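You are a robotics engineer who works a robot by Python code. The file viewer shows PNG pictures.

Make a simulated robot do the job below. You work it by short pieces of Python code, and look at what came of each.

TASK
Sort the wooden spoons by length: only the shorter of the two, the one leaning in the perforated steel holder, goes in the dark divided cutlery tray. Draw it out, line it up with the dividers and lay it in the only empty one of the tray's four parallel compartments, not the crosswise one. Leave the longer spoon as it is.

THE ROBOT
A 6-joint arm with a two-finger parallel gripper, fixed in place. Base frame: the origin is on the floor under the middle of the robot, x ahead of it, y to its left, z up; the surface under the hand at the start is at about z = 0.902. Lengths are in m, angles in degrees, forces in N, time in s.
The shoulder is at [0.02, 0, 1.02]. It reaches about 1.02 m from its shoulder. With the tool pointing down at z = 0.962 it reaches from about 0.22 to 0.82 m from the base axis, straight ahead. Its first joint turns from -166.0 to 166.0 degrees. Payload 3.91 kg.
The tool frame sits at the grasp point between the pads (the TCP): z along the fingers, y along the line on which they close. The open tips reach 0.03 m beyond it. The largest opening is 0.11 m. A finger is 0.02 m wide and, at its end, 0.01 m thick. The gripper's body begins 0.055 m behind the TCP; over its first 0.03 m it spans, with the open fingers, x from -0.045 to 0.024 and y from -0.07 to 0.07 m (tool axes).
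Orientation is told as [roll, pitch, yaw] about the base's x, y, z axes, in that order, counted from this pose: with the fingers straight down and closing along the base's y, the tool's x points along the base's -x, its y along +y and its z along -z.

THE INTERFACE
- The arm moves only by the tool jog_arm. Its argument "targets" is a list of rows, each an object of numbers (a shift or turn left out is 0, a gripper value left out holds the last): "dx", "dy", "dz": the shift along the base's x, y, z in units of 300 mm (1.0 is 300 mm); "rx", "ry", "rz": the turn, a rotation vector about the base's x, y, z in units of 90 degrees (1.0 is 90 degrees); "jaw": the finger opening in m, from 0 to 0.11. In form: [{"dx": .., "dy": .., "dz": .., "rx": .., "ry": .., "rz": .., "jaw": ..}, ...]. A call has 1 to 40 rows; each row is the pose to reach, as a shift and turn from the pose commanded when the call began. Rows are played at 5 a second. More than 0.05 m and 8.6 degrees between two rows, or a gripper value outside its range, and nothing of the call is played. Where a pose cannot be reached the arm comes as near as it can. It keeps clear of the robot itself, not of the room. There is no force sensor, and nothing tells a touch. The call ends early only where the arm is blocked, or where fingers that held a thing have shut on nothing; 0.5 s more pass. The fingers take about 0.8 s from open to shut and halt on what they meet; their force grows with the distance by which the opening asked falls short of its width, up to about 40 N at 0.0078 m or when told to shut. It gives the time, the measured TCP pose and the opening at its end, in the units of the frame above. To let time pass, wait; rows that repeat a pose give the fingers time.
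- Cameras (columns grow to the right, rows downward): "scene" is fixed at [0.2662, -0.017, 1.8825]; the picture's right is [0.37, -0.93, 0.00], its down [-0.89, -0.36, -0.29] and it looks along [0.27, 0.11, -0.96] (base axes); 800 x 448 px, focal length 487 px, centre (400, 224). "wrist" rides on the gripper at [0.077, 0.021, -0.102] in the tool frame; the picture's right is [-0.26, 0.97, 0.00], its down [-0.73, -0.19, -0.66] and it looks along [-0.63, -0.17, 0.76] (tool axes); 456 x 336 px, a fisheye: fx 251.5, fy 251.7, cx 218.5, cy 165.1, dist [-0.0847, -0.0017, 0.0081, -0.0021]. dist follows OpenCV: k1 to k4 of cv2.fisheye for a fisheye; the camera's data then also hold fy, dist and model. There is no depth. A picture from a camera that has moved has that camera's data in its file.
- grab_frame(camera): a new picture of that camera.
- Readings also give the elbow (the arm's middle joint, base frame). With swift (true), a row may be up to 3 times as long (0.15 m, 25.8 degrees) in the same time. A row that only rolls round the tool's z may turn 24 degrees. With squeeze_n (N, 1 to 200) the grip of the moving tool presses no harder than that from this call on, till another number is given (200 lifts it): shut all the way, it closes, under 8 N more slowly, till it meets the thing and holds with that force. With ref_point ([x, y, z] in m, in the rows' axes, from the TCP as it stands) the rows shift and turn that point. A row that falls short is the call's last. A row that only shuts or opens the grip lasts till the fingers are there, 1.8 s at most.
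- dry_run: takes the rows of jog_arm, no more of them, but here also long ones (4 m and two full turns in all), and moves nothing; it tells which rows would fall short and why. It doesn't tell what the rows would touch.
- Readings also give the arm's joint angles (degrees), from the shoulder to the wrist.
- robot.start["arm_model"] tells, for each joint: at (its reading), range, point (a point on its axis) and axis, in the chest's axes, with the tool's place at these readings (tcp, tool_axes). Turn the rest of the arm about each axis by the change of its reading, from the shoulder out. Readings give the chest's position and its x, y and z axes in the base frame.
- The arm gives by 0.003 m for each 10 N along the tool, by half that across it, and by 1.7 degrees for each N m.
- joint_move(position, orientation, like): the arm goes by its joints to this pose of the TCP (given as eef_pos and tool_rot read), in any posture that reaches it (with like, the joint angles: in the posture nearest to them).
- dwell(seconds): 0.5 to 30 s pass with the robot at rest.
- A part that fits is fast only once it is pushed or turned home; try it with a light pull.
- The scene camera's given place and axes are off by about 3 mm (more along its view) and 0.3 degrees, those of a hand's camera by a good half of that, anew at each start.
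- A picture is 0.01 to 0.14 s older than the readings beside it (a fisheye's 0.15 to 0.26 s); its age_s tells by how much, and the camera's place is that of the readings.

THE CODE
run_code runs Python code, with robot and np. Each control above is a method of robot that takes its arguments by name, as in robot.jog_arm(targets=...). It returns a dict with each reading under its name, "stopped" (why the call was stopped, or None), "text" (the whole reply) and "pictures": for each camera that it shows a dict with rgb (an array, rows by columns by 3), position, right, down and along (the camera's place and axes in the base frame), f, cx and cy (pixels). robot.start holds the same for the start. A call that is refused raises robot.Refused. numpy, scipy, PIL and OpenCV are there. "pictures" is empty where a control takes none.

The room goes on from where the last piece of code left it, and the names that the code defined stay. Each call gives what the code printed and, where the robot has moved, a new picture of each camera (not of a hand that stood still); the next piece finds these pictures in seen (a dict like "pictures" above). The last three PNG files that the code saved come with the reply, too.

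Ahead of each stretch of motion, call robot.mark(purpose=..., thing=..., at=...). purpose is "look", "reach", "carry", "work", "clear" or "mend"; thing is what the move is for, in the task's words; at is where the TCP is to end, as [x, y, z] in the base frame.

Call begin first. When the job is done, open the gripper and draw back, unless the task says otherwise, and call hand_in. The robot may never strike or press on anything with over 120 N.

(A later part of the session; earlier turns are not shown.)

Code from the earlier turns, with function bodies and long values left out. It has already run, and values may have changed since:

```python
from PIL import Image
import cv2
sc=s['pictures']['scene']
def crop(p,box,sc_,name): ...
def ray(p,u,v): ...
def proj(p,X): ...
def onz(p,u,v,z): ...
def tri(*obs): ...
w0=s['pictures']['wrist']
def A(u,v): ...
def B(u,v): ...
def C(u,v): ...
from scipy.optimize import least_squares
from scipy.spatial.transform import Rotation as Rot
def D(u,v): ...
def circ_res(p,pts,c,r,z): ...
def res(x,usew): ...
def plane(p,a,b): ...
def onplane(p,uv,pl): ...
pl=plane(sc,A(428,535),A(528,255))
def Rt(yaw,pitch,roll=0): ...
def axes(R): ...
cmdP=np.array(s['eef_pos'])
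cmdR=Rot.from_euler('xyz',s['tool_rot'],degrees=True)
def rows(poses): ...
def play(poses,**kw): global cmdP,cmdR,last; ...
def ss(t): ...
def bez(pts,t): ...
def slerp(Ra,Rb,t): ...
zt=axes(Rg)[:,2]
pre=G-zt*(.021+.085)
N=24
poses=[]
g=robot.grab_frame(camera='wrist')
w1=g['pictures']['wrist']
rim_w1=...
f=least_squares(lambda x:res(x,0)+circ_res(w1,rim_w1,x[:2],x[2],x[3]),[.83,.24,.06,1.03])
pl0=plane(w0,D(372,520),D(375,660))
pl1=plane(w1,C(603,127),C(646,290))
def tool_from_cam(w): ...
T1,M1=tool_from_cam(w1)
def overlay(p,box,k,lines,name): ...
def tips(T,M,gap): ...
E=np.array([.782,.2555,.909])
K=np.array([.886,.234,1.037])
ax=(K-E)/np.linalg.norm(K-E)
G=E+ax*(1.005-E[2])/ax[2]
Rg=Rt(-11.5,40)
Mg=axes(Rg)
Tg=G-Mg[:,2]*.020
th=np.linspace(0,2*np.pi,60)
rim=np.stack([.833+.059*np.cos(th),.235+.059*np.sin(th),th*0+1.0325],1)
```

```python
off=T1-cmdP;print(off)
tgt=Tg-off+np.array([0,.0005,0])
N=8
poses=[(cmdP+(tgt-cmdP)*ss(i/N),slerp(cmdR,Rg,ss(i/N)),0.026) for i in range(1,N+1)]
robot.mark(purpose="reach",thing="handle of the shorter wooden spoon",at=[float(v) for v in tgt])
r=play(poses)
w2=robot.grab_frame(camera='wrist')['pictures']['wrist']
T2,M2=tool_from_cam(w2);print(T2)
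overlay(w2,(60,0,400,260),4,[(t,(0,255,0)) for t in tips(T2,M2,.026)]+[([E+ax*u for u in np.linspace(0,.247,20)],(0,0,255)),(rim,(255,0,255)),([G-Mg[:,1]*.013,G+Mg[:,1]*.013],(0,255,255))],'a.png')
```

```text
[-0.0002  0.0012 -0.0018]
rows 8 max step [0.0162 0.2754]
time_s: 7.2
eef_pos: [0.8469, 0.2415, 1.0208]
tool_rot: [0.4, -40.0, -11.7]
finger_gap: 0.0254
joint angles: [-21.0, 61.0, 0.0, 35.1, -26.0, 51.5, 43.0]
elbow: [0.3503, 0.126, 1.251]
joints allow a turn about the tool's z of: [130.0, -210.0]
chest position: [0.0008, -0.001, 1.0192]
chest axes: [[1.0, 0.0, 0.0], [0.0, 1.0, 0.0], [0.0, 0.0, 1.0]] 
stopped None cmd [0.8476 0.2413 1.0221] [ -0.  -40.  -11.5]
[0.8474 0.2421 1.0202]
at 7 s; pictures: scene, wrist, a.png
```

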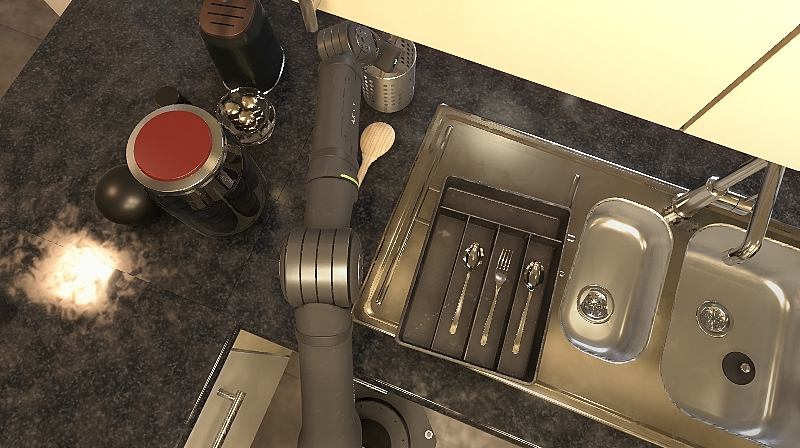

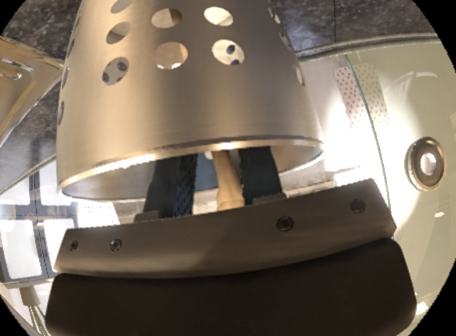

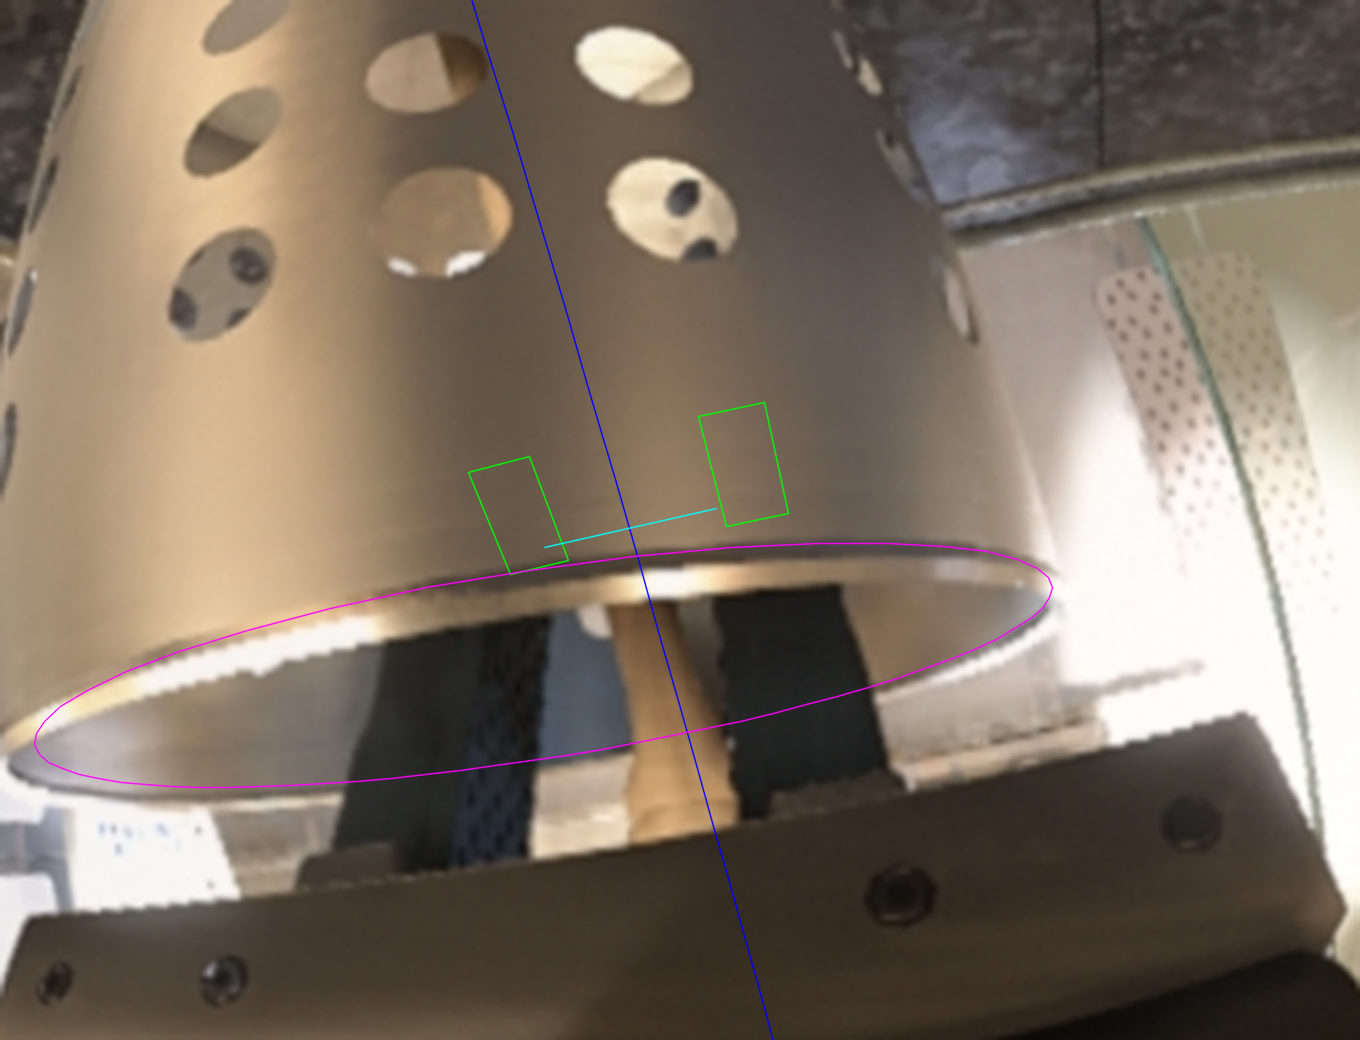

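```python
def F(u,v):return (60+(u+.5)/4-.5,(v+.5)/4-.5)
def F1(u,v):return (160+(u+.5)/6-.5,(v+.5)/6-.5)
X,e=tri((w2,*F(688,795)),(w1,*F1(375,722)));print(X,e,M2.T@(X-T2),'off line',np.cross(X-E,ax))
rim_w2=[F(*q) for q in [(5,755),(150,680),(330,635),(500,604),(670,580),(850,570),(1000,577),(1058,610),(1000,660),(900,695),(600,762),(300,800),(120,800)]]
def rres(p,pts,x):
    t=np.linspace(0,2*np.pi,3000);uv=proj(p,np.stack([x[0]+x[2]*np.cos(t),x[1]+x[2]*np.sin(t),t*0+x[3]],1))
    return [np.hypot(*(uv-q).T).min() for q in pts]
f=least_squares(lambda x:rres(w1,rim_w1,x)+rres(w2,rim_w2,x),[.833,.235,.059,1.034],diff_step=1e-4);print(f.x,np.abs(f.fun).max());H=f.x
pl2=plane(w2,F(473,60),F(648,620))
for q in [(603,127),(625,210),(646,290)]: 
    X=onplane(w1,C(*q),pl2);print(X,M2.T@(X-T2))
crop(w2,(180,130,280,220),10,'a.png')
```

```text
[0.8823 0.2349 1.0437] [0.0016355279716819078, 0.0016355279716818425] [-0.0424 -0.      0.0049] off line [ 0.0015  0.007  -0.0001]
[0.8271 0.2368 0.0573 1.0354] 2.54157908371776
[0.8247 0.2491 0.9976] [0.0327 0.0023 0.0022]
[0.8434 0.2447 1.0132] [0.0079 0.0018 0.0025]
[0.8614 0.2406 1.0297] [-0.0169  0.0014  0.0018]
at 7 s; pictures: a.png
```

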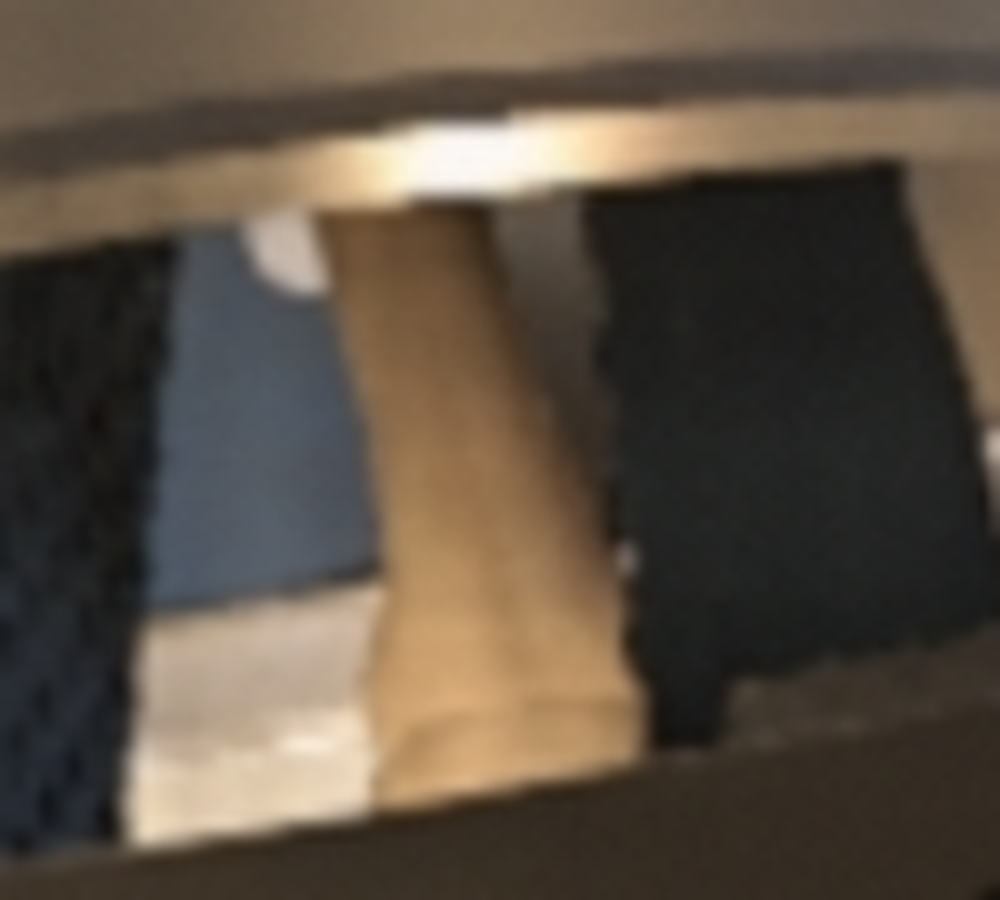

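```python
tgt=cmdP-Mg[:,2]*.005
robot.mark(purpose="reach",thing="handle of the shorter wooden spoon",at=[float(v) for v in tgt])
r=play([(tgt,Rg,None),(tgt,Rg,0.0)],squeeze_n=25)
w3=robot.grab_frame(camera='wrist')['pictures']['wrist']
T3,M3=tool_from_cam(w3);print(T3)
crop(w3,(60,0,400,260),4,'a.png')
```

```text
rows 2 max step [0.005 0.   ]
time_s: 8.6
eef_pos: [0.8438, 0.2425, 1.0254]
tool_rot: [0.4, -40.0, -11.7]
finger_gap: 0.0097
joint angles: [-21.1, 60.4, 0.0, 35.5, -26.0, 51.7, 43.0]
elbow: [0.3487, 0.1271, 1.2538]
joints allow a turn about the tool's z of: [130.0, -210.0]
chest position: [0.0008, -0.001, 1.0192]
chest axes: [[1.0, 0.0, 0.0], [0.0, 1.0, 0.0], [0.0, 0.0, 1.0]] 
stopped None cmd [0.8445 0.2419 1.026 ] [ -0.  -40.  -11.5]
[0.846  0.2419 1.0241]
at 9 s; pictures: scene, wrist, a.png
```

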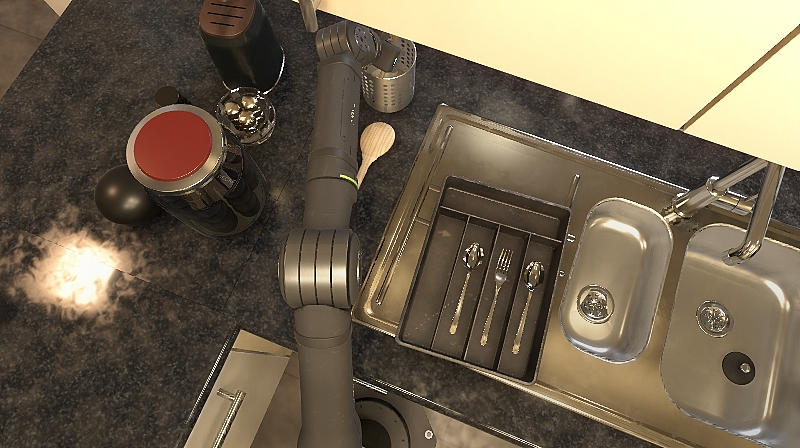

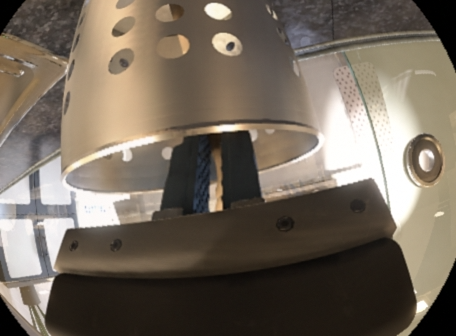

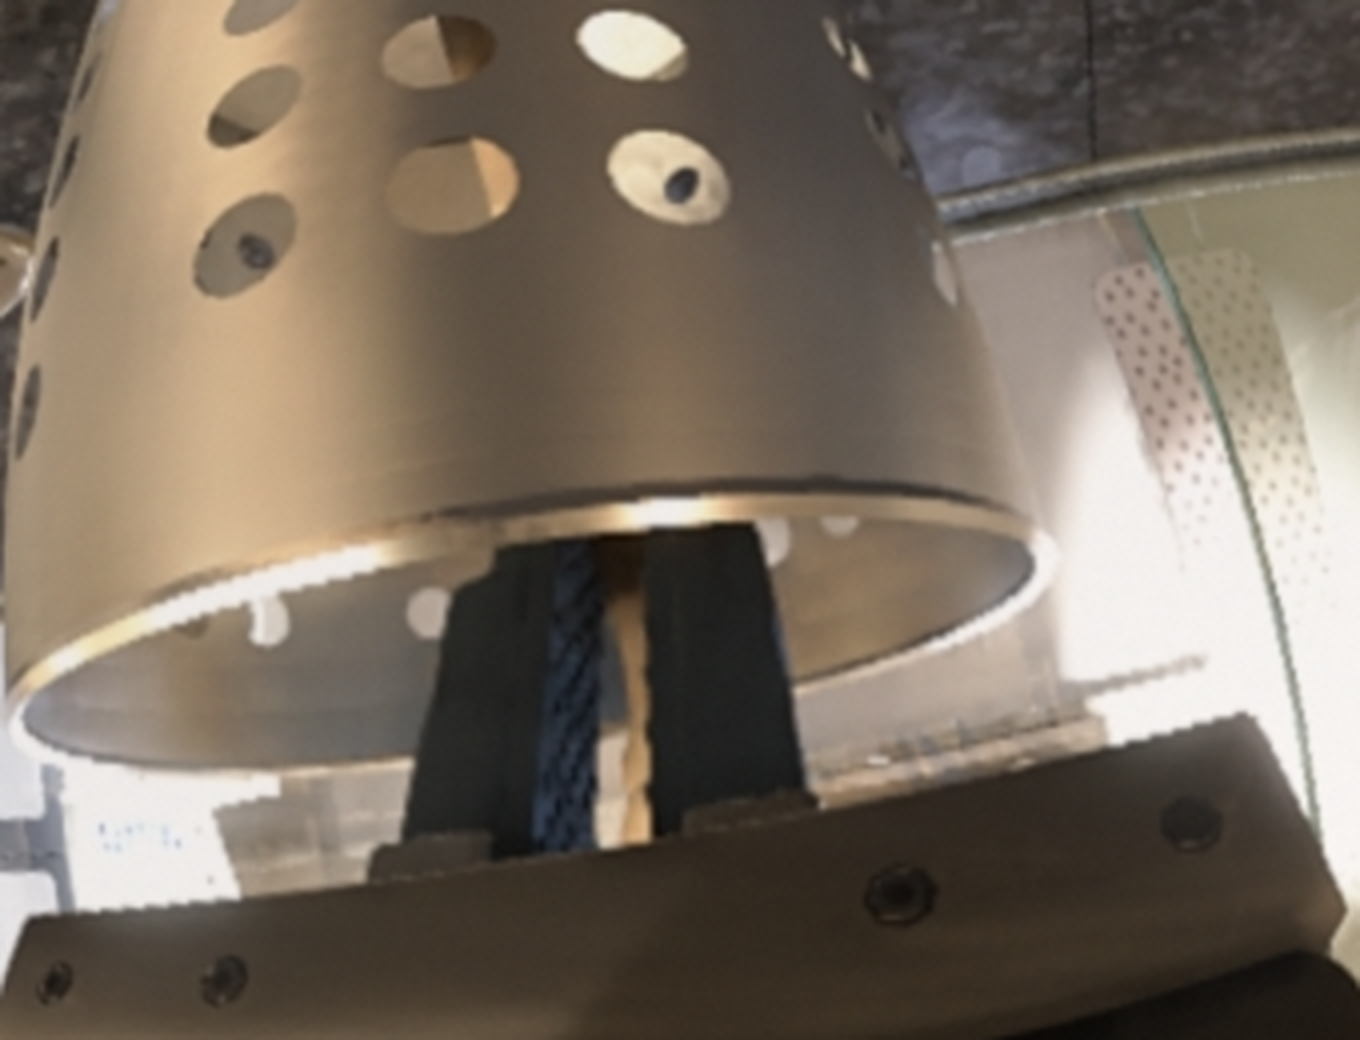

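```python
for z in (.935,.95):
    print(z,[onz(sc,*B(*q),z) for q in [(112,715),(281,186),(246,757),(399,225)]])
# spoon in tool frame
Tn=cmdP+off
Es=np.array([.776,.2565,.907]);Ts=np.array([.929,.2258,1.10])
Et=Mg.T@(Es-Tn);Tt=Mg.T@(Ts-Tn);print(Et,Tt,np.linalg.norm(Et-Tt),np.degrees(np.arctan2((Et-Tt)[2],(Et-Tt)[0])))
P0=cmdP.copy();top=P0+np.array([.004,-.002,.165]);hover=np.array([.480,-.014,1.01])
N=34
def pose(i):
    a=ss(i/13);b=ss((i-10)/(N-10))
    P=P0+(top-P0)*a+bez([top*0,[-.14,-.01,0],[hover[0]-top[0]+.03,hover[1]-top[1]+.02,-.07],hover-top],b)
    P=P+np.array([.004,-.001,0])*np.sin(np.pi*min(1,a*1.0))**.5
    c=ss((i-13)/(N-14))
    return P,Rt(-11.5+16*c,40+10*ss(i/11)-60.5*c),None
poses=[pose(i) for i in range(1,N+1)]
hc=np.array([.829,.2365])
def hdist(X):
    rr=np.hypot(*(X[:,:2]-hc).T)-.058;return np.hypot(rr,np.maximum(0,X[:,2]-1.036)).min()
for i,(P,R,j) in enumerate(poses):
    M=axes(R);e=P+off+M@Et;t=P+off+M@Tt
    print(i+1,P,'end',e,'tip',t,'wc',P-M[:,2]*.205,'d %.3f'%hdist(np.linspace(e,t,60)),'cam %.3f'%hdist((P+M@np.array([.077,.021,-.102]))[None]))
print(robot.dry_run(targets=rows(poses))['text'])
```

```text
0.935 [array([0.3227, 0.0105, 0.935 ]), array([0.6015, 0.0288, 0.935 ]), array([ 0.3282, -0.0554,  0.935 ]), array([ 0.6042, -0.0347,  0.935 ])]
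0.95 [array([0.3218, 0.0101, 0.95  ]), array([0.5962, 0.028 , 0.95  ]), array([ 0.3273, -0.0548,  0.95  ]), array([ 0.5988, -0.0344,  0.95  ])]
[ 0.1286 -0.0005  0.045 ] [-0.115  -0.     -0.0025] 0.24819446005098506 11.042921319834145
1 [0.8454 0.2416 1.0287] end [0.7775 0.2561 0.9095] tip [0.9297 0.2256 1.1031] wc [0.7157 0.268  1.1853] d 0.003 cam 0.059
2 [0.8465 0.2413 1.0365] end [0.7798 0.2556 0.9165] tip [0.9299 0.2255 1.1118] wc [0.715  0.2681 1.1915] d 0.005 cam 0.061
3 [0.8476 0.241  1.0483] end [0.7828 0.2548 0.9271] tip [0.9297 0.2254 1.125 ] wc [0.7136 0.2683 1.201 ] d 0.008 cam 0.065
4 [0.8486 0.2407 1.0632] end [0.7862 0.254  0.9408] tip [0.9291 0.2254 1.1417] wc [0.7116 0.2685 1.2131] d 0.012 cam 0.073
5 [0.8495 0.2403 1.0804] end [0.7899 0.2531 0.9565] tip [0.9282 0.2254 1.1607] wc [0.7091 0.2689 1.2271] d 0.015 cam 0.083
6 [0.8502 0.24   1.099 ] end [0.7934 0.2522 0.9737] tip [0.927  0.2255 1.1812] wc [0.7065 0.2693 1.2422] d 0.019 cam 0.095
7 [0.8507 0.2398 1.118 ] end [0.7967 0.2514 0.9914] tip [0.9255 0.2257 1.202 ] wc [0.7037 0.2697 1.2578] d 0.022 cam 0.109
8 [0.8508 0.2396 1.1365] end [0.7994 0.2508 1.0089] tip [0.924  0.2259 1.2221] wc [0.7012 0.2701 1.2732] d 0.025 cam 0.123
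9 [0.8508 0.2396 1.1537] end [0.8014 0.2503 1.0252] tip [0.9225 0.2261 1.2405] wc [0.6989 0.2705 1.2879] d 0.027 cam 0.137
10 [0.8505 0.2395 1.1687] end [0.8025 0.25   1.0396] tip [0.9212 0.2262 1.2563] wc [0.6971 0.2707 1.3011] d 0.028 cam 0.149
11 [0.8479 0.2394 1.1804] end [0.8004 0.2497 1.0512] tip [0.9182 0.2262 1.2683] wc [0.694  0.2707 1.3122] d 0.030 cam 0.161
12 [0.841  0.2389 1.1881] end [0.7935 0.2492 1.0588] tip [0.9113 0.2257 1.276 ] wc [0.6871 0.2702 1.3199] d 0.031 cam 0.170
13 [0.8301 0.2375 1.1906] end [0.7826 0.2478 1.0613] tip [0.9005 0.2242 1.2785] wc [0.6762 0.2688 1.3224] d 0.027 cam 0.176
14 [0.8165 0.2343 1.1898] end [0.768  0.2448 1.0609] tip [0.8875 0.2211 1.2772] wc [0.6635 0.2651 1.3228] d 0.025 cam 0.181
15 [0.7995 0.2291 1.1884] end [0.7482 0.2397 1.0606] tip [0.8725 0.2159 1.2741] wc [0.6492 0.2584 1.3247] d 0.034 cam 0.190
16 [0.7794 0.2211 1.186 ] end [0.7238 0.2321 1.06  ] tip [0.8555 0.2081 1.2691] wc [0.6336 0.2482 1.3275] d 0.053 cam 0.201
17 [0.7567 0.2103 1.1823] end [0.6955 0.2215 1.0591] tip [0.8367 0.1975 1.2618] wc [0.6171 0.2344 1.3305] d 0.076 cam 0.215
18 [0.7317 0.1963 1.1774] end [0.6639 0.2077 1.0577] tip [0.8162 0.184  1.2522] wc [0.6001 0.2171 1.3331] d 0.101 cam 0.232
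19 [0.7052 0.1794 1.1709] end [0.6299 0.1907 1.0558] tip [0.7945 0.1679 1.2402] wc [0.5832 0.1966 1.3347] d 0.126 cam 0.252
20 [0.6777 0.1601 1.1628] end [0.5947 0.1709 1.0532] tip [0.772  0.1496 1.2256] wc [0.567  0.1736 1.3348] d 0.148 cam 0.273
21 [0.6501 0.1389 1.1532] end [0.5591 0.1489 1.0501] tip [0.749  0.1298 1.2088] wc [0.5521 0.149  1.333 ] d 0.167 cam 0.295
22 [0.623  0.1167 1.1421] end [0.5244 0.1255 1.0464] tip [0.7262 0.1093 1.1898] wc [0.539  0.1236 1.329 ] d 0.181 cam 0.318
23 [0.5972 0.0944 1.1297] end [0.4913 0.1016 1.0421] tip [0.7042 0.089  1.1691] wc [0.528  0.0986 1.3227] d 0.190 cam 0.340
24 [0.5733 0.0729 1.1163] end [0.4609 0.0781 1.0372] tip [0.6833 0.0696 1.1471] wc [0.5195 0.0751 1.3141] d 0.198 cam 0.361
25 [0.5519 0.053  1.1021] end [0.4338 0.056  1.032 ] tip [0.6642 0.0519 1.1243] wc [0.5135 0.0538 1.3035] d 0.209 cam 0.378
26 [0.5333 0.0354 1.0875] end [0.4105 0.0361 1.0263] tip [0.6471 0.0365 1.1013] wc [0.51   0.0354 1.2912] d 0.222 cam 0.393
27 [0.5179 0.0206 1.073 ] end [0.3913 0.019  1.0204] tip [0.6325 0.0238 1.0788] wc [0.5087 0.0204 1.2778] d 0.236 cam 0.405
28 [0.5055 0.0087 1.0589] end [0.376  0.0049 1.0144] tip [0.6203 0.0139 1.0575] wc [0.5093 0.0088 1.2639] d 0.248 cam 0.413
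29 [ 0.4961 -0.0002  1.0457] end [ 0.3646 -0.006   1.0084] tip [0.6107 0.0066 1.038 ] wc [0.5111 0.0006 1.2502] d 0.259 cam 0.418
30 [ 0.4893 -0.0064  1.034 ] end [ 0.3564 -0.0138  1.0027] tip [0.6034 0.0018 1.021 ] wc [ 0.5137 -0.0049  1.2375] d 0.268 cam 0.420
31 [ 0.4848 -0.0103  1.0241] end [ 0.351  -0.0191  0.9974] tip [ 0.5983 -0.0011  1.0071] wc [ 0.5161 -0.0081  1.2267] d 0.273 cam 0.421
32 [ 0.482  -0.0126  1.0165] end [ 0.3477 -0.0222  0.9928] tip [ 0.5951 -0.0028  0.9971] wc [ 0.5177 -0.0098  1.2183] d 0.277 cam 0.421
33 [ 0.4805 -0.0137  1.0117] end [ 0.3461 -0.0235  0.989 ] tip [ 0.5935 -0.0036  0.9914] wc [ 0.5177 -0.0107  1.2132] d 0.278 cam 0.421
34 [ 0.48  -0.014  1.01 ] end [ 0.3456 -0.0238  0.9873] tip [ 0.593  -0.004   0.9897] wc [ 0.5172 -0.0111  1.2116] d 0.279 cam 0.421
rows 34 max step [0.0367 4.6778]
every row is in reach
at 9 s; pictures: scene, wrist
```

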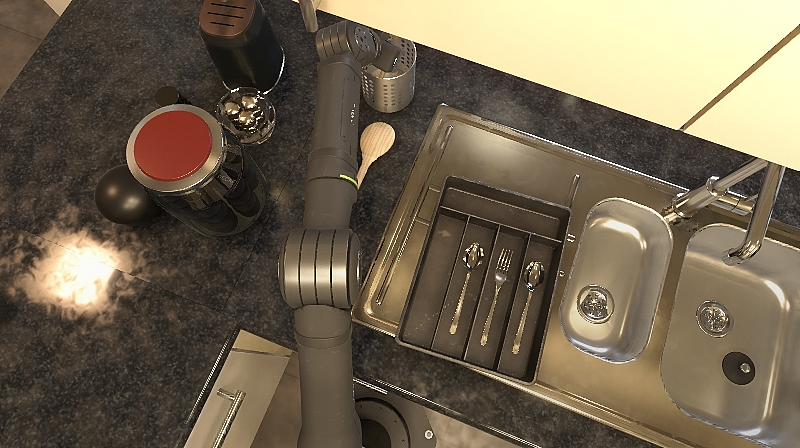

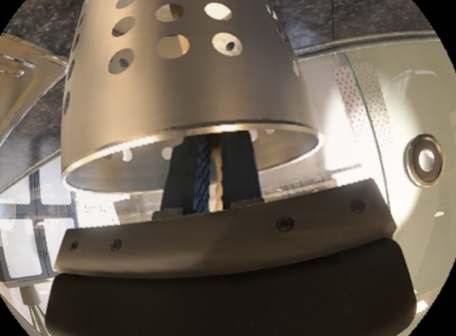

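```python
top=P0+np.array([0,-.001,.166]);hover=np.array([.476,-.014,1.0])
N=34
def pose(i):
    a=ss(i/13);b=ss((i-10)/(N-10))
    P=P0+(top-P0)*a+bez([top*0,[-.14,-.01,0],[hover[0]-top[0]+.02,hover[1]-top[1]+.01,-.125],hover-top],b)
    P=P+np.array([.004,-.001,0])*abs(np.sin(np.pi*a))**.5
    c=ss((i-14)/(N-14.5))
    return P,Rt(-11.5+15.5*ss((i-13)/(N-14)),40+16*ss(i/12)-67*c),None
poses=[pose(i) for i in range(1,N+1)]
for i,(P,R,j) in enumerate(poses):
    M=axes(R);e=P+off+M@Et;t=P+off+M@Tt
    print(i+1,P,'end',e,'tip',t,'wc',P-M[:,2]*.205,'d %.3f'%hdist(np.linspace(e,t,60)))
print(robot.dry_run(targets=rows(poses))['text'])
```

```text
1 [0.8454 0.2417 1.0288] end [0.7776 0.2561 0.9094] tip [0.9295 0.2256 1.1033] wc [0.7154 0.2681 1.1851] d 0.003
2 [0.8462 0.2414 1.0365] end [0.7802 0.2555 0.9162] tip [0.9292 0.2256 1.1124] wc [0.714  0.2683 1.1908] d 0.006
3 [0.847  0.2411 1.0484] end [0.7836 0.2547 0.9265] tip [0.9282 0.2257 1.1261] wc [0.7113 0.2687 1.1996] d 0.009
4 [0.8477 0.2409 1.0634] end [0.7877 0.2537 0.9398] tip [0.9266 0.2259 1.1435] wc [0.7078 0.2693 1.2105] d 0.013
5 [0.8482 0.2407 1.0807] end [0.7921 0.2527 0.9551] tip [0.9245 0.2262 1.1634] wc [0.7036 0.2701 1.2231] d 0.018
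6 [0.8484 0.2405 1.0994] end [0.7966 0.2517 0.9719] tip [0.9218 0.2266 1.1847] wc [0.6991 0.2708 1.2366] d 0.022
7 [0.8484 0.2404 1.1185] end [0.8009 0.2507 0.9893] tip [0.9188 0.2271 1.2064] wc [0.6946 0.2717 1.2503] d 0.027
8 [0.8482 0.2403 1.1372] end [0.8047 0.2498 1.0064] tip [0.9156 0.2277 1.2274] wc [0.6902 0.2725 1.2638] d 0.030
9 [0.8477 0.2403 1.1545] end [0.8079 0.2491 1.0225] tip [0.9125 0.2282 1.2466] wc [0.6862 0.2732 1.2764] d 0.033
10 [0.847  0.2404 1.1695] end [0.8102 0.2486 1.0367] tip [0.9097 0.2287 1.2632] wc [0.6828 0.2738 1.2877] d 0.036
11 [0.8441 0.2404 1.1814] end [0.8092 0.2481 1.048 ] tip [0.9054 0.229  1.276 ] wc [0.6782 0.2741 1.2969] d 0.037
12 [0.837  0.2398 1.189 ] end [0.8029 0.2475 1.0554] tip [0.8978 0.2286 1.284 ] wc [0.6705 0.2737 1.3037] d 0.035
13 [0.8261 0.2384 1.1913] end [0.7919 0.246  1.0577] tip [0.8868 0.2271 1.2862] wc [0.6595 0.2723 1.3059] d 0.029
14 [0.8123 0.2352 1.19  ] end [0.7781 0.2427 1.0564] tip [0.8731 0.224  1.2849] wc [0.6457 0.2687 1.3046] d 0.021
15 [0.7951 0.2297 1.1875] end [0.7598 0.2373 1.0542] tip [0.8569 0.2187 1.2819] wc [0.6294 0.2621 1.3037] d 0.021
16 [0.7748 0.2215 1.1835] end [0.7361 0.2293 1.0512] tip [0.839  0.2106 1.2762] wc [0.6117 0.2519 1.3039] d 0.038
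17 [0.7517 0.2101 1.1777] end [0.7078 0.2185 1.047 ] tip [0.8197 0.1994 1.2677] wc [0.5931 0.2378 1.3047] d 0.063
18 [0.7262 0.1956 1.17  ] end [0.6756 0.2044 1.0418] tip [0.7991 0.1851 1.2562] wc [0.5742 0.2199 1.3053] d 0.090
19 [0.6991 0.1781 1.1602] end [0.6405 0.1872 1.0356] tip [0.7776 0.168  1.2416] wc [0.5555 0.1987 1.3051] d 0.117
20 [0.6711 0.1581 1.1487] end [0.6036 0.1672 1.0286] tip [0.7555 0.1486 1.224 ] wc [0.538  0.1748 1.3037] d 0.142
21 [0.6428 0.1363 1.1355] end [0.566  0.1451 1.0213] tip [0.7333 0.1278 1.2038] wc [0.5222 0.149  1.3007] d 0.164
22 [0.6152 0.1135 1.1211] end [0.529  0.1216 1.0138] tip [0.7115 0.1063 1.1814] wc [0.5087 0.1226 1.296 ] d 0.181
23 [0.589  0.0907 1.1059] end [0.4938 0.0976 1.0067] tip [0.6905 0.0851 1.1574] wc [0.4982 0.0966 1.2896] d 0.191
24 [0.5649 0.0688 1.0905] end [0.4612 0.0742 1.0001] tip [0.6709 0.0651 1.1326] wc [0.4908 0.0722 1.2816] d 0.200
25 [0.5434 0.0488 1.0752] end [0.4322 0.0523 0.9945] tip [0.653  0.0471 1.1077] wc [0.4866 0.0502 1.2722] d 0.213
26 [0.5251 0.0313 1.0606] end [0.4074 0.0328 0.9898] tip [0.6372 0.0317 1.0834] wc [0.4856 0.0315 1.2618] d 0.228
27 [0.51   0.0168 1.0471] end [0.387  0.0161 0.9862] tip [0.6238 0.0192 1.0605] wc [0.4873 0.0165 1.2508] d 0.242
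28 [0.4982 0.0054 1.0349] end [0.3711 0.0027 0.9837] tip [0.6128 0.0097 1.0396] wc [0.4911 0.0052 1.2398] d 0.255
29 [ 0.4895 -0.0028  1.0245] end [ 0.3594 -0.0075  0.982 ] tip [0.6042 0.0031 1.0212] wc [ 0.4964 -0.0025  1.2293] d 0.266
30 [ 0.4834 -0.0083  1.0158] end [ 0.3513 -0.0146  0.981 ] tip [ 0.5978 -0.001   1.0058] wc [ 0.5023 -0.0072  1.2199] d 0.273
31 [ 0.4796 -0.0115  1.0089] end [ 0.3461 -0.0191  0.9804] tip [ 0.5934 -0.0033  0.9936] wc [ 0.508  -0.0097  1.212 ] d 0.278
32 [ 0.4774 -0.0132  1.004 ] end [ 0.3431 -0.0216  0.9799] tip [ 0.5907 -0.0043  0.985 ] wc [ 0.5125 -0.0108  1.206 ] d 0.281
33 [ 0.4763 -0.0138  1.001 ] end [ 0.3417 -0.0225  0.9792] tip [ 0.5893 -0.0048  0.98  ] wc [ 0.5149 -0.0111  1.2023] d 0.282
34 [ 0.476 -0.014  1.   ] end [ 0.3413 -0.0227  0.9785] tip [ 0.5889 -0.005   0.9787] wc [ 0.515  -0.0113  1.2012] d 0.283
rows 34 max step [0.0386 5.2747]
every row is in reach
at 9 s; pictures: scene, wrist
```

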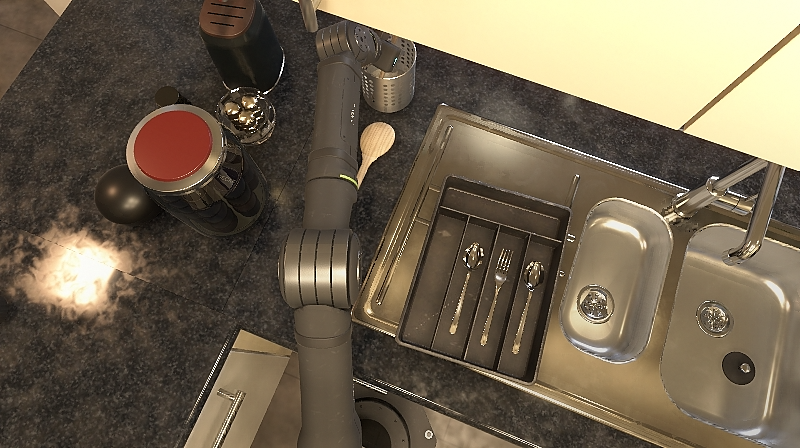

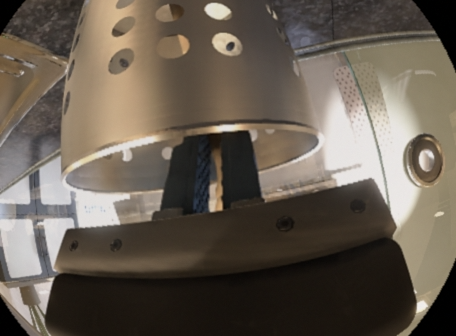

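```python
robot.mark(purpose="carry",thing="shorter wooden spoon, out of the holder to the tray's empty parallel compartment",at=[.476,-.014,.945])
r=play(poses)
w4=robot.grab_frame(camera='wrist')['pictures']['wrist'];s4=robot.grab_frame(camera='scene')['pictures']['scene']
T4,M4=tool_from_cam(w4);print(T4)
comp=np.array([[.3224,.0103,.94],[.5997,.0285,.94],[.6024,-.0346,.94],[.3279,-.0552,.94],[.3224,.0103,.94]])
compl=np.concatenate([np.linspace(a,b,20) for a,b in zip(comp,comp[1:])])
overlay(w4,(0,0,456,336),3,[(np.linspace(T4+M4@Et,T4+M4@Tt,30),(0,0,255)),(compl,(0,255,0))],'a.png')
crop(s4,(330,0,630,400),3,'b.png')
```

```text
rows 34 max step [0.0386 5.2747]
time_s: 15.7
eef_pos: [0.4751, -0.014, 0.9997]
tool_rot: [0.0, 11.0, 3.8]
finger_gap: 0.0097
joint angles: [1.3, 25.6, 0.0, 91.8, -1.1, 73.6, -4.7]
elbow: [0.1732, -0.0045, 1.4121]
joints allow a turn about the tool's z of: [170.0, -160.0]
chest position: [0.0009, -0.001, 1.0192]
chest axes: [[1.0, 0.0, -0.0001], [0.0, 1.0, 0.0], [0.0001, 0.0, 1.0]] 
stopped None cmd [ 0.476 -0.014  1.   ] [-0. 11.  4.]
[ 0.4766 -0.0141  0.9999]
at 16 s; pictures: scene, wrist, a.png, b.png
```

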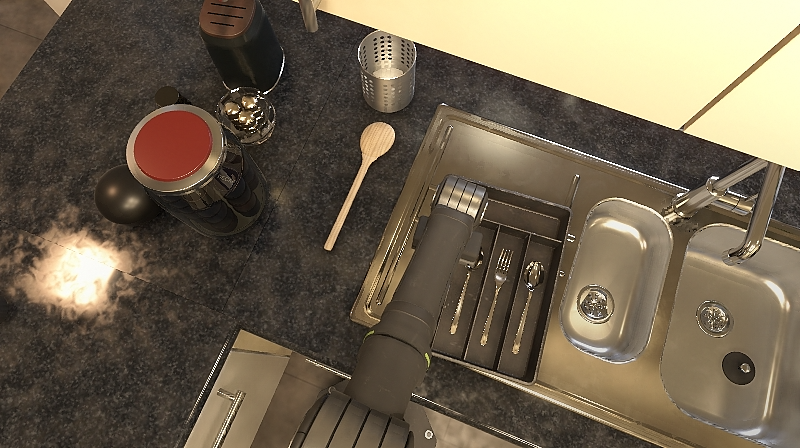

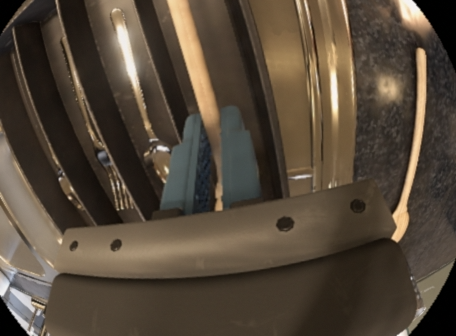

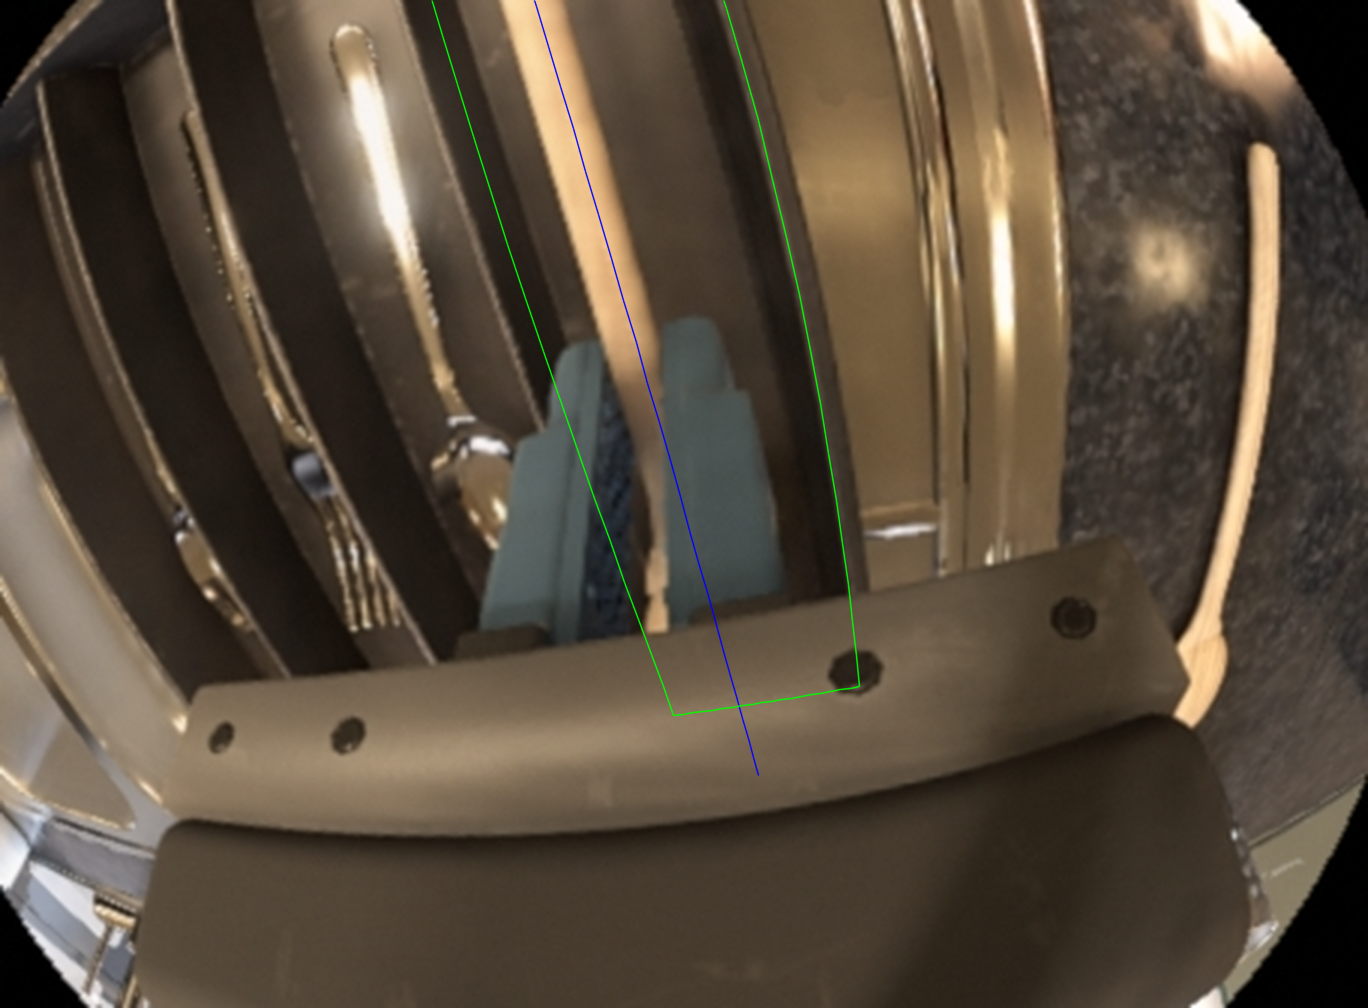

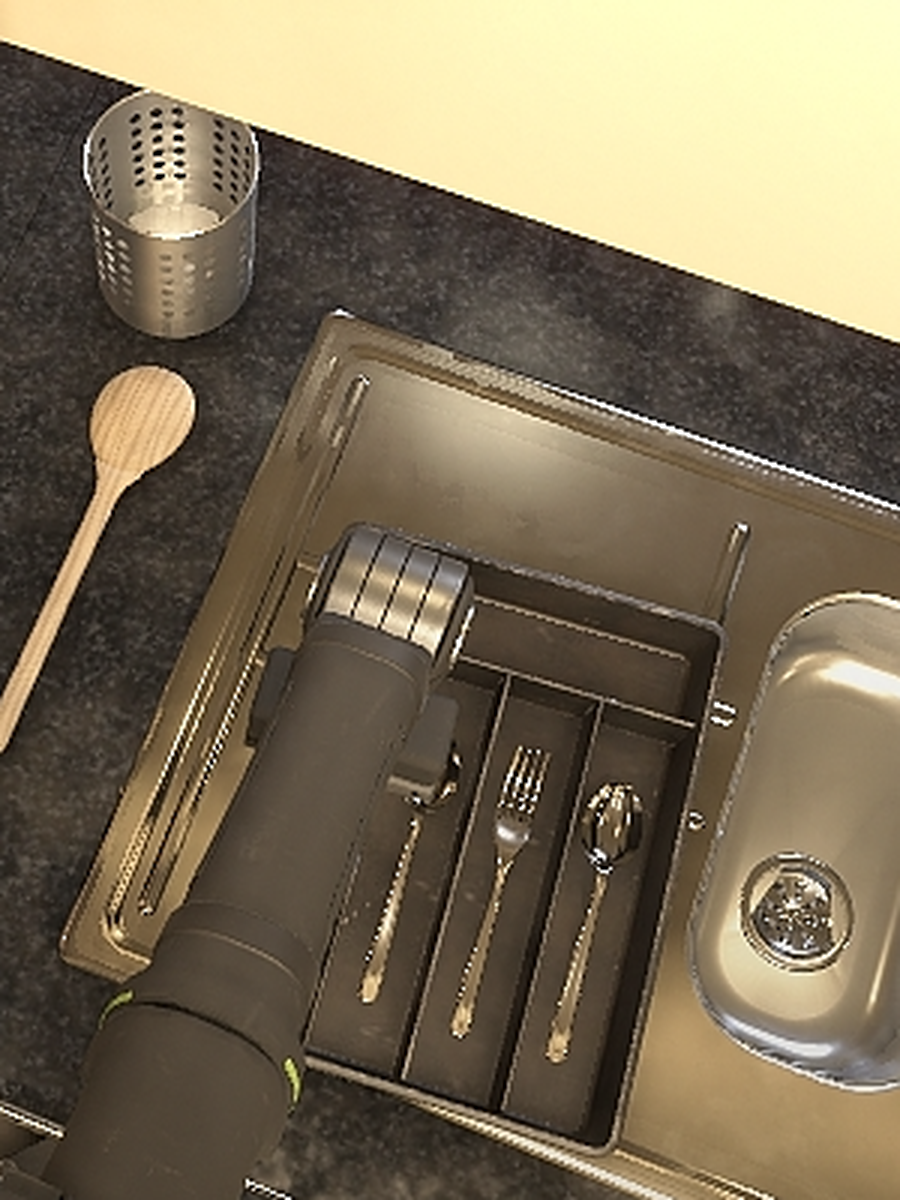

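```python
for n,a,b,c in [('sp1 end',(330,697),(900,82),(349,26)),('fork end',(453,743),(803,97),(188,113)),('div2 floor near',None,None,None)][:2]:
    print(n,tri((sc,*B(*a)),(w4,*C(*c))),tri((w0,*C(*b)),(w4,*C(*c))))
print('long end',tri((sc,328,249),(w4,*C(1262,146))),tri((w0,*C(1236,158)),(w4,*C(1262,146))))
print('div3 near top',tri((sc,*B(508,845)),(w4,*C(42,85))),tri((w0,*C(738,62)),(w4,*C(42,85))))
d1s=plane(sc,B(246,757),B(399,225));d2s=plane(sc,B(378,800),B(517,258));d3s=plane(sc,B(508,845),B(641,293))
d1w=plane(w0,C(955,25),C(1005,330));d2w=plane(w0,C(850,35),C(931,422))
for q in [(402,5),(470,215),(540,415)]: print('d1',onplane(w4,C(*q),d1s),onplane(w4,C(*q),d1w))
for q in [(172,5),(270,320),(432,660)]: print('d2',onplane(w4,C(*q),d2s),onplane(w4,C(*q),d2w))
im=w4['rgb'].astype(float)/255
Image.fromarray((im**.5*255).astype(np.uint8)).crop((0,0,330,240)).resize((1320,960),Image.LANCZOS).save('a.png')
im=sc['rgb'].astype(float)/255
Image.fromarray((im**.6*255).astype(np.uint8)).crop((385,190,515,385)).resize((780,1170),Image.LANCZOS).save('b.png')
```

```text
sp1 end (array([ 0.3696, -0.0829,  0.9223]), [0.0010310121511227462, 0.0010310121511227788]) (array([ 0.3656, -0.0861,  0.9123]), [0.0009040982633225574, 0.0009040982633226153])
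fork end (array([ 0.3713, -0.1454,  0.9216]), [0.0009197153710840256, 0.0009197153710840171]) (array([ 0.3675, -0.1487,  0.9153]), [0.0017301519406102339, 0.001730151940610239])
long end (array([0.4336, 0.2108, 0.9074]), [0.004224332144351423, 0.004224332144351511]) (array([0.4299, 0.2154, 0.9018]), [0.00040413555711045566, 0.0004041355571103832])
div3 near top (array([ 0.3354, -0.1794,  0.9569]), [0.0006891403881683905, 0.0006891403881684957]) (array([ 0.3327, -0.1837,  0.953 ]), [0.001388499101792385, 0.0013884991017923123])
d1 [ 0.3802 -0.0502  0.9653] [ 0.3771 -0.0544  0.9535]
d1 [ 0.432  -0.0464  0.9631] [ 0.433  -0.0502  0.9514]
d1 [ 0.4804 -0.0428  0.9622] [ 0.4853 -0.0465  0.9499]
d2 [ 0.3453 -0.116   0.9594] [ 0.3432 -0.1193  0.9551]
d2 [ 0.4427 -0.108   0.9567] [ 0.4435 -0.1118  0.9514]
d2 [ 0.5523 -0.0985  0.959 ] [ 0.5593 -0.1038  0.9508]
at 16 s; pictures: a.png, b.png
```

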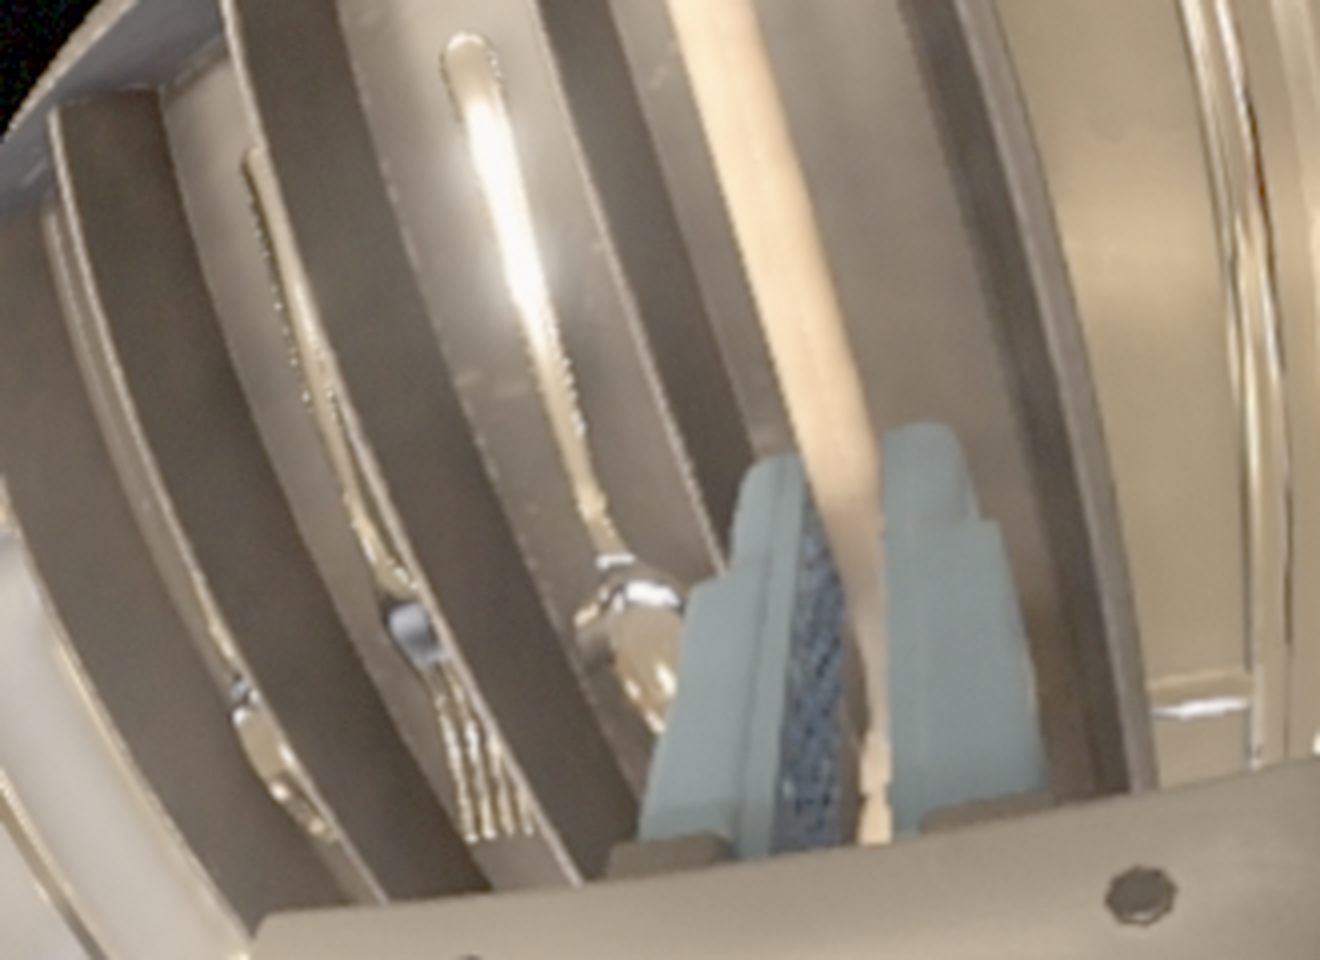

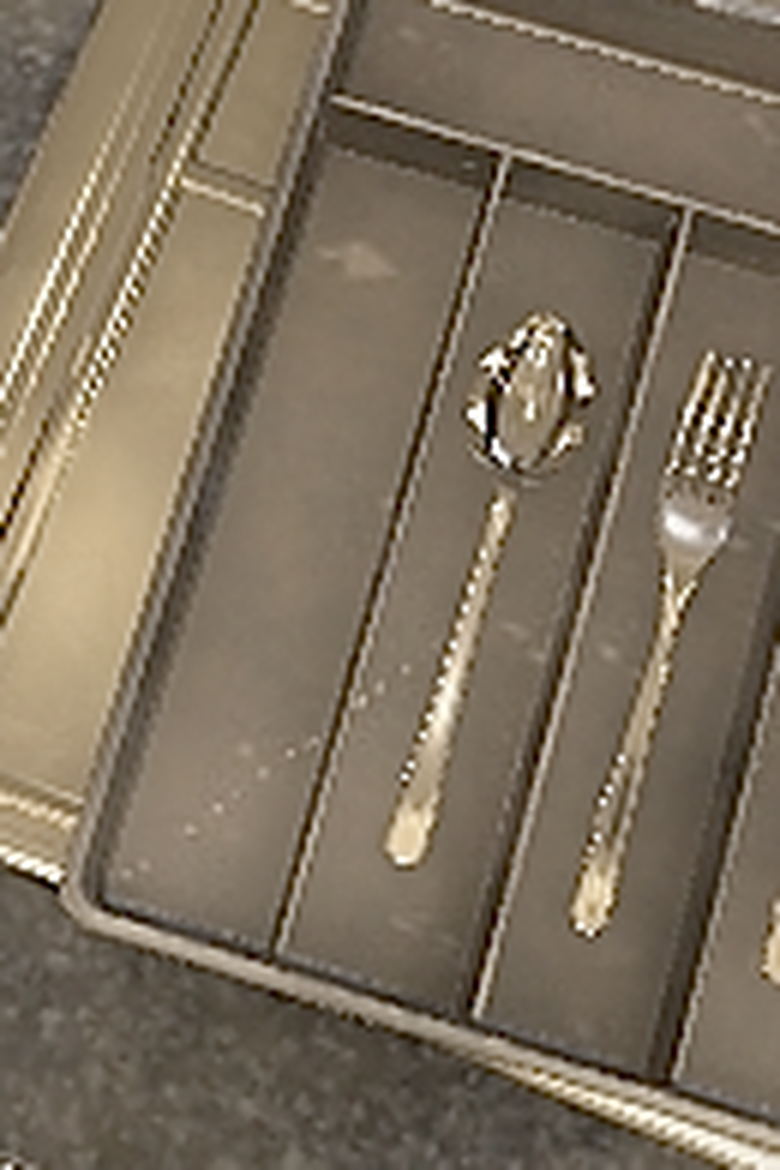

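```python
def W4(u,v):return ((u+.5)/4-.5,(v+.5)/4-.5)
def S6(u,v):return (385+(u+.5)/6-.5,190+(v+.5)/6-.5)
n=np.array([-np.sin(np.radians(4.2)),np.cos(np.radians(4.2)),0])
for nm,p0,qs in [('d1',[.433,-.0492,.95],[(610,5),(680,230),(755,450)]),('d2',[.4435,-.1105,.95],[(338,5),(440,330),(640,810)]),('d3',[.3327,-.182,.95],[(163,92),(270,460),(490,885)])]:
    print(nm,[onplane(w4,W4(*q),(np.array(p0),n)) for q in qs])
print('left floor edge',[onz(w4,*W4(*q),.911) for q in [(900,5),(985,300),(1090,790)]])
print('left rim inner',[onz(w4,*W4(*q),.968) for q in [(960,5),(1045,300),(1128,790)]])
print('floor corners scene',[onz(sc,*S6(*q),.911) for q in [(105,895),(272,950),(328,147),(485,190)]])
print('tops scene',[onz(sc,*S6(*q),.953) for q in [(333,100),(505,155),(280,955),(675,1083)]])
print('w0 far', onz(w0,*C(845,441),.952),onz(w0,*C(931,422),.952),'scene',onz(sc,*B(641,293),.953),onz(sc,*B(517,258),.953))
# handle in tool frame, assuming it lies in y=0
for q in [(708,3),(765,200),(828,410)]:
    X=onplane(w4,W4(*q),(T4,M4[:,1]));print(X,M4.T@(X-T4))
```

```text
d1 [array([ 0.3718, -0.0537,  0.9107]), array([ 0.4271, -0.0496,  0.91  ]), array([ 0.4797, -0.0458,  0.9063])]
d2 [array([ 0.3422, -0.1179,  0.9129]), array([ 0.4333, -0.1112,  0.909 ]), array([ 0.5705, -0.1012,  0.9098])]
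d3 [array([ 0.334 , -0.1819,  0.9109]), array([ 0.4495, -0.1734,  0.911 ]), array([ 0.5952, -0.1627,  0.9088])]
left floor edge [array([0.3878, 0.004 , 0.911 ]), array([0.4543, 0.0091, 0.911 ]), array([0.5805, 0.0185, 0.911 ])]
left rim inner [array([0.3981, 0.0123, 0.968 ]), array([0.4457, 0.0163, 0.968 ]), array([0.5367, 0.0216, 0.968 ])]
floor corners scene [array([0.3267, 0.0029, 0.911 ]), array([ 0.3306, -0.0536,  0.911 ]), array([0.593, 0.025, 0.911]), array([ 0.5985, -0.0314,  0.911 ])]
tops scene [array([0.5951, 0.0274, 0.953 ]), array([ 0.5982, -0.0328,  0.953 ]), array([ 0.3274, -0.0548,  0.953 ]), array([ 0.3367, -0.1801,  0.953 ])]
w0 far [ 0.5945 -0.1645  0.952 ] [ 0.5928 -0.1019  0.952 ] scene [ 0.6089 -0.1577  0.953 ] [ 0.6033 -0.0948  0.953 ]
[ 0.3934 -0.0198  0.9863] [ 0.0792 -0.      0.0294]
[ 0.4228 -0.0178  0.9878] [0.0506 0.     0.0223]
[ 0.4527 -0.0158  0.9869] [ 0.021  -0.      0.0174]
at 16 s; pictures: none, as the robot has not moved
```

```python
tgt=np.array([.469,-.017,.9435]);Rp=Rt(4.2,-8.5)
N=8;Ps=cmdP.copy();Rs=cmdR
poses=[]
for i in range(1,N+1):
    P=Ps+(tgt-Ps)*np.array([ss(i/4),ss(i/4),ss(i/N)])
    poses.append((P,slerp(Rs,Rp,ss(i/6)),None))
robot.mark(purpose="carry",thing="shorter wooden spoon, into the tray's empty parallel compartment",at=[float(v) for v in tgt])
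r=play(poses)
w5=robot.grab_frame(camera='wrist')['pictures']['wrist']
T5,M5=tool_from_cam(w5);print(T5)
overlay(w5,(0,0,456,336),3,[(np.linspace(T5+M5@Et,T5+M5@Tt,30),(0,0,255))],'a.png')
```

```text
rows 8 max step [0.0104 0.6038]
time_s: 17.6
eef_pos: [0.469, -0.0164, 0.9437]
tool_rot: [-0.1, 8.7, 4.3]
finger_gap: 0.0097
joint angles: [1.7, 28.3, 0.0, 97.4, -1.2, 62.9, -5.4]
elbow: [0.1918, -0.0061, 1.4046]
joints allow a turn about the tool's z of: [170.0, -160.0]
chest position: [0.0008, -0.001, 1.0192]
chest axes: [[1.0, 0.0, 0.0], [0.0, 1.0, 0.0], [0.0, 0.0, 1.0]] 
stopped None cmd [ 0.469  -0.017   0.9435] [0.  8.5 4.2]
[ 0.4713 -0.0183  0.9427]
at 18 s; pictures: scene, wrist, a.png
```

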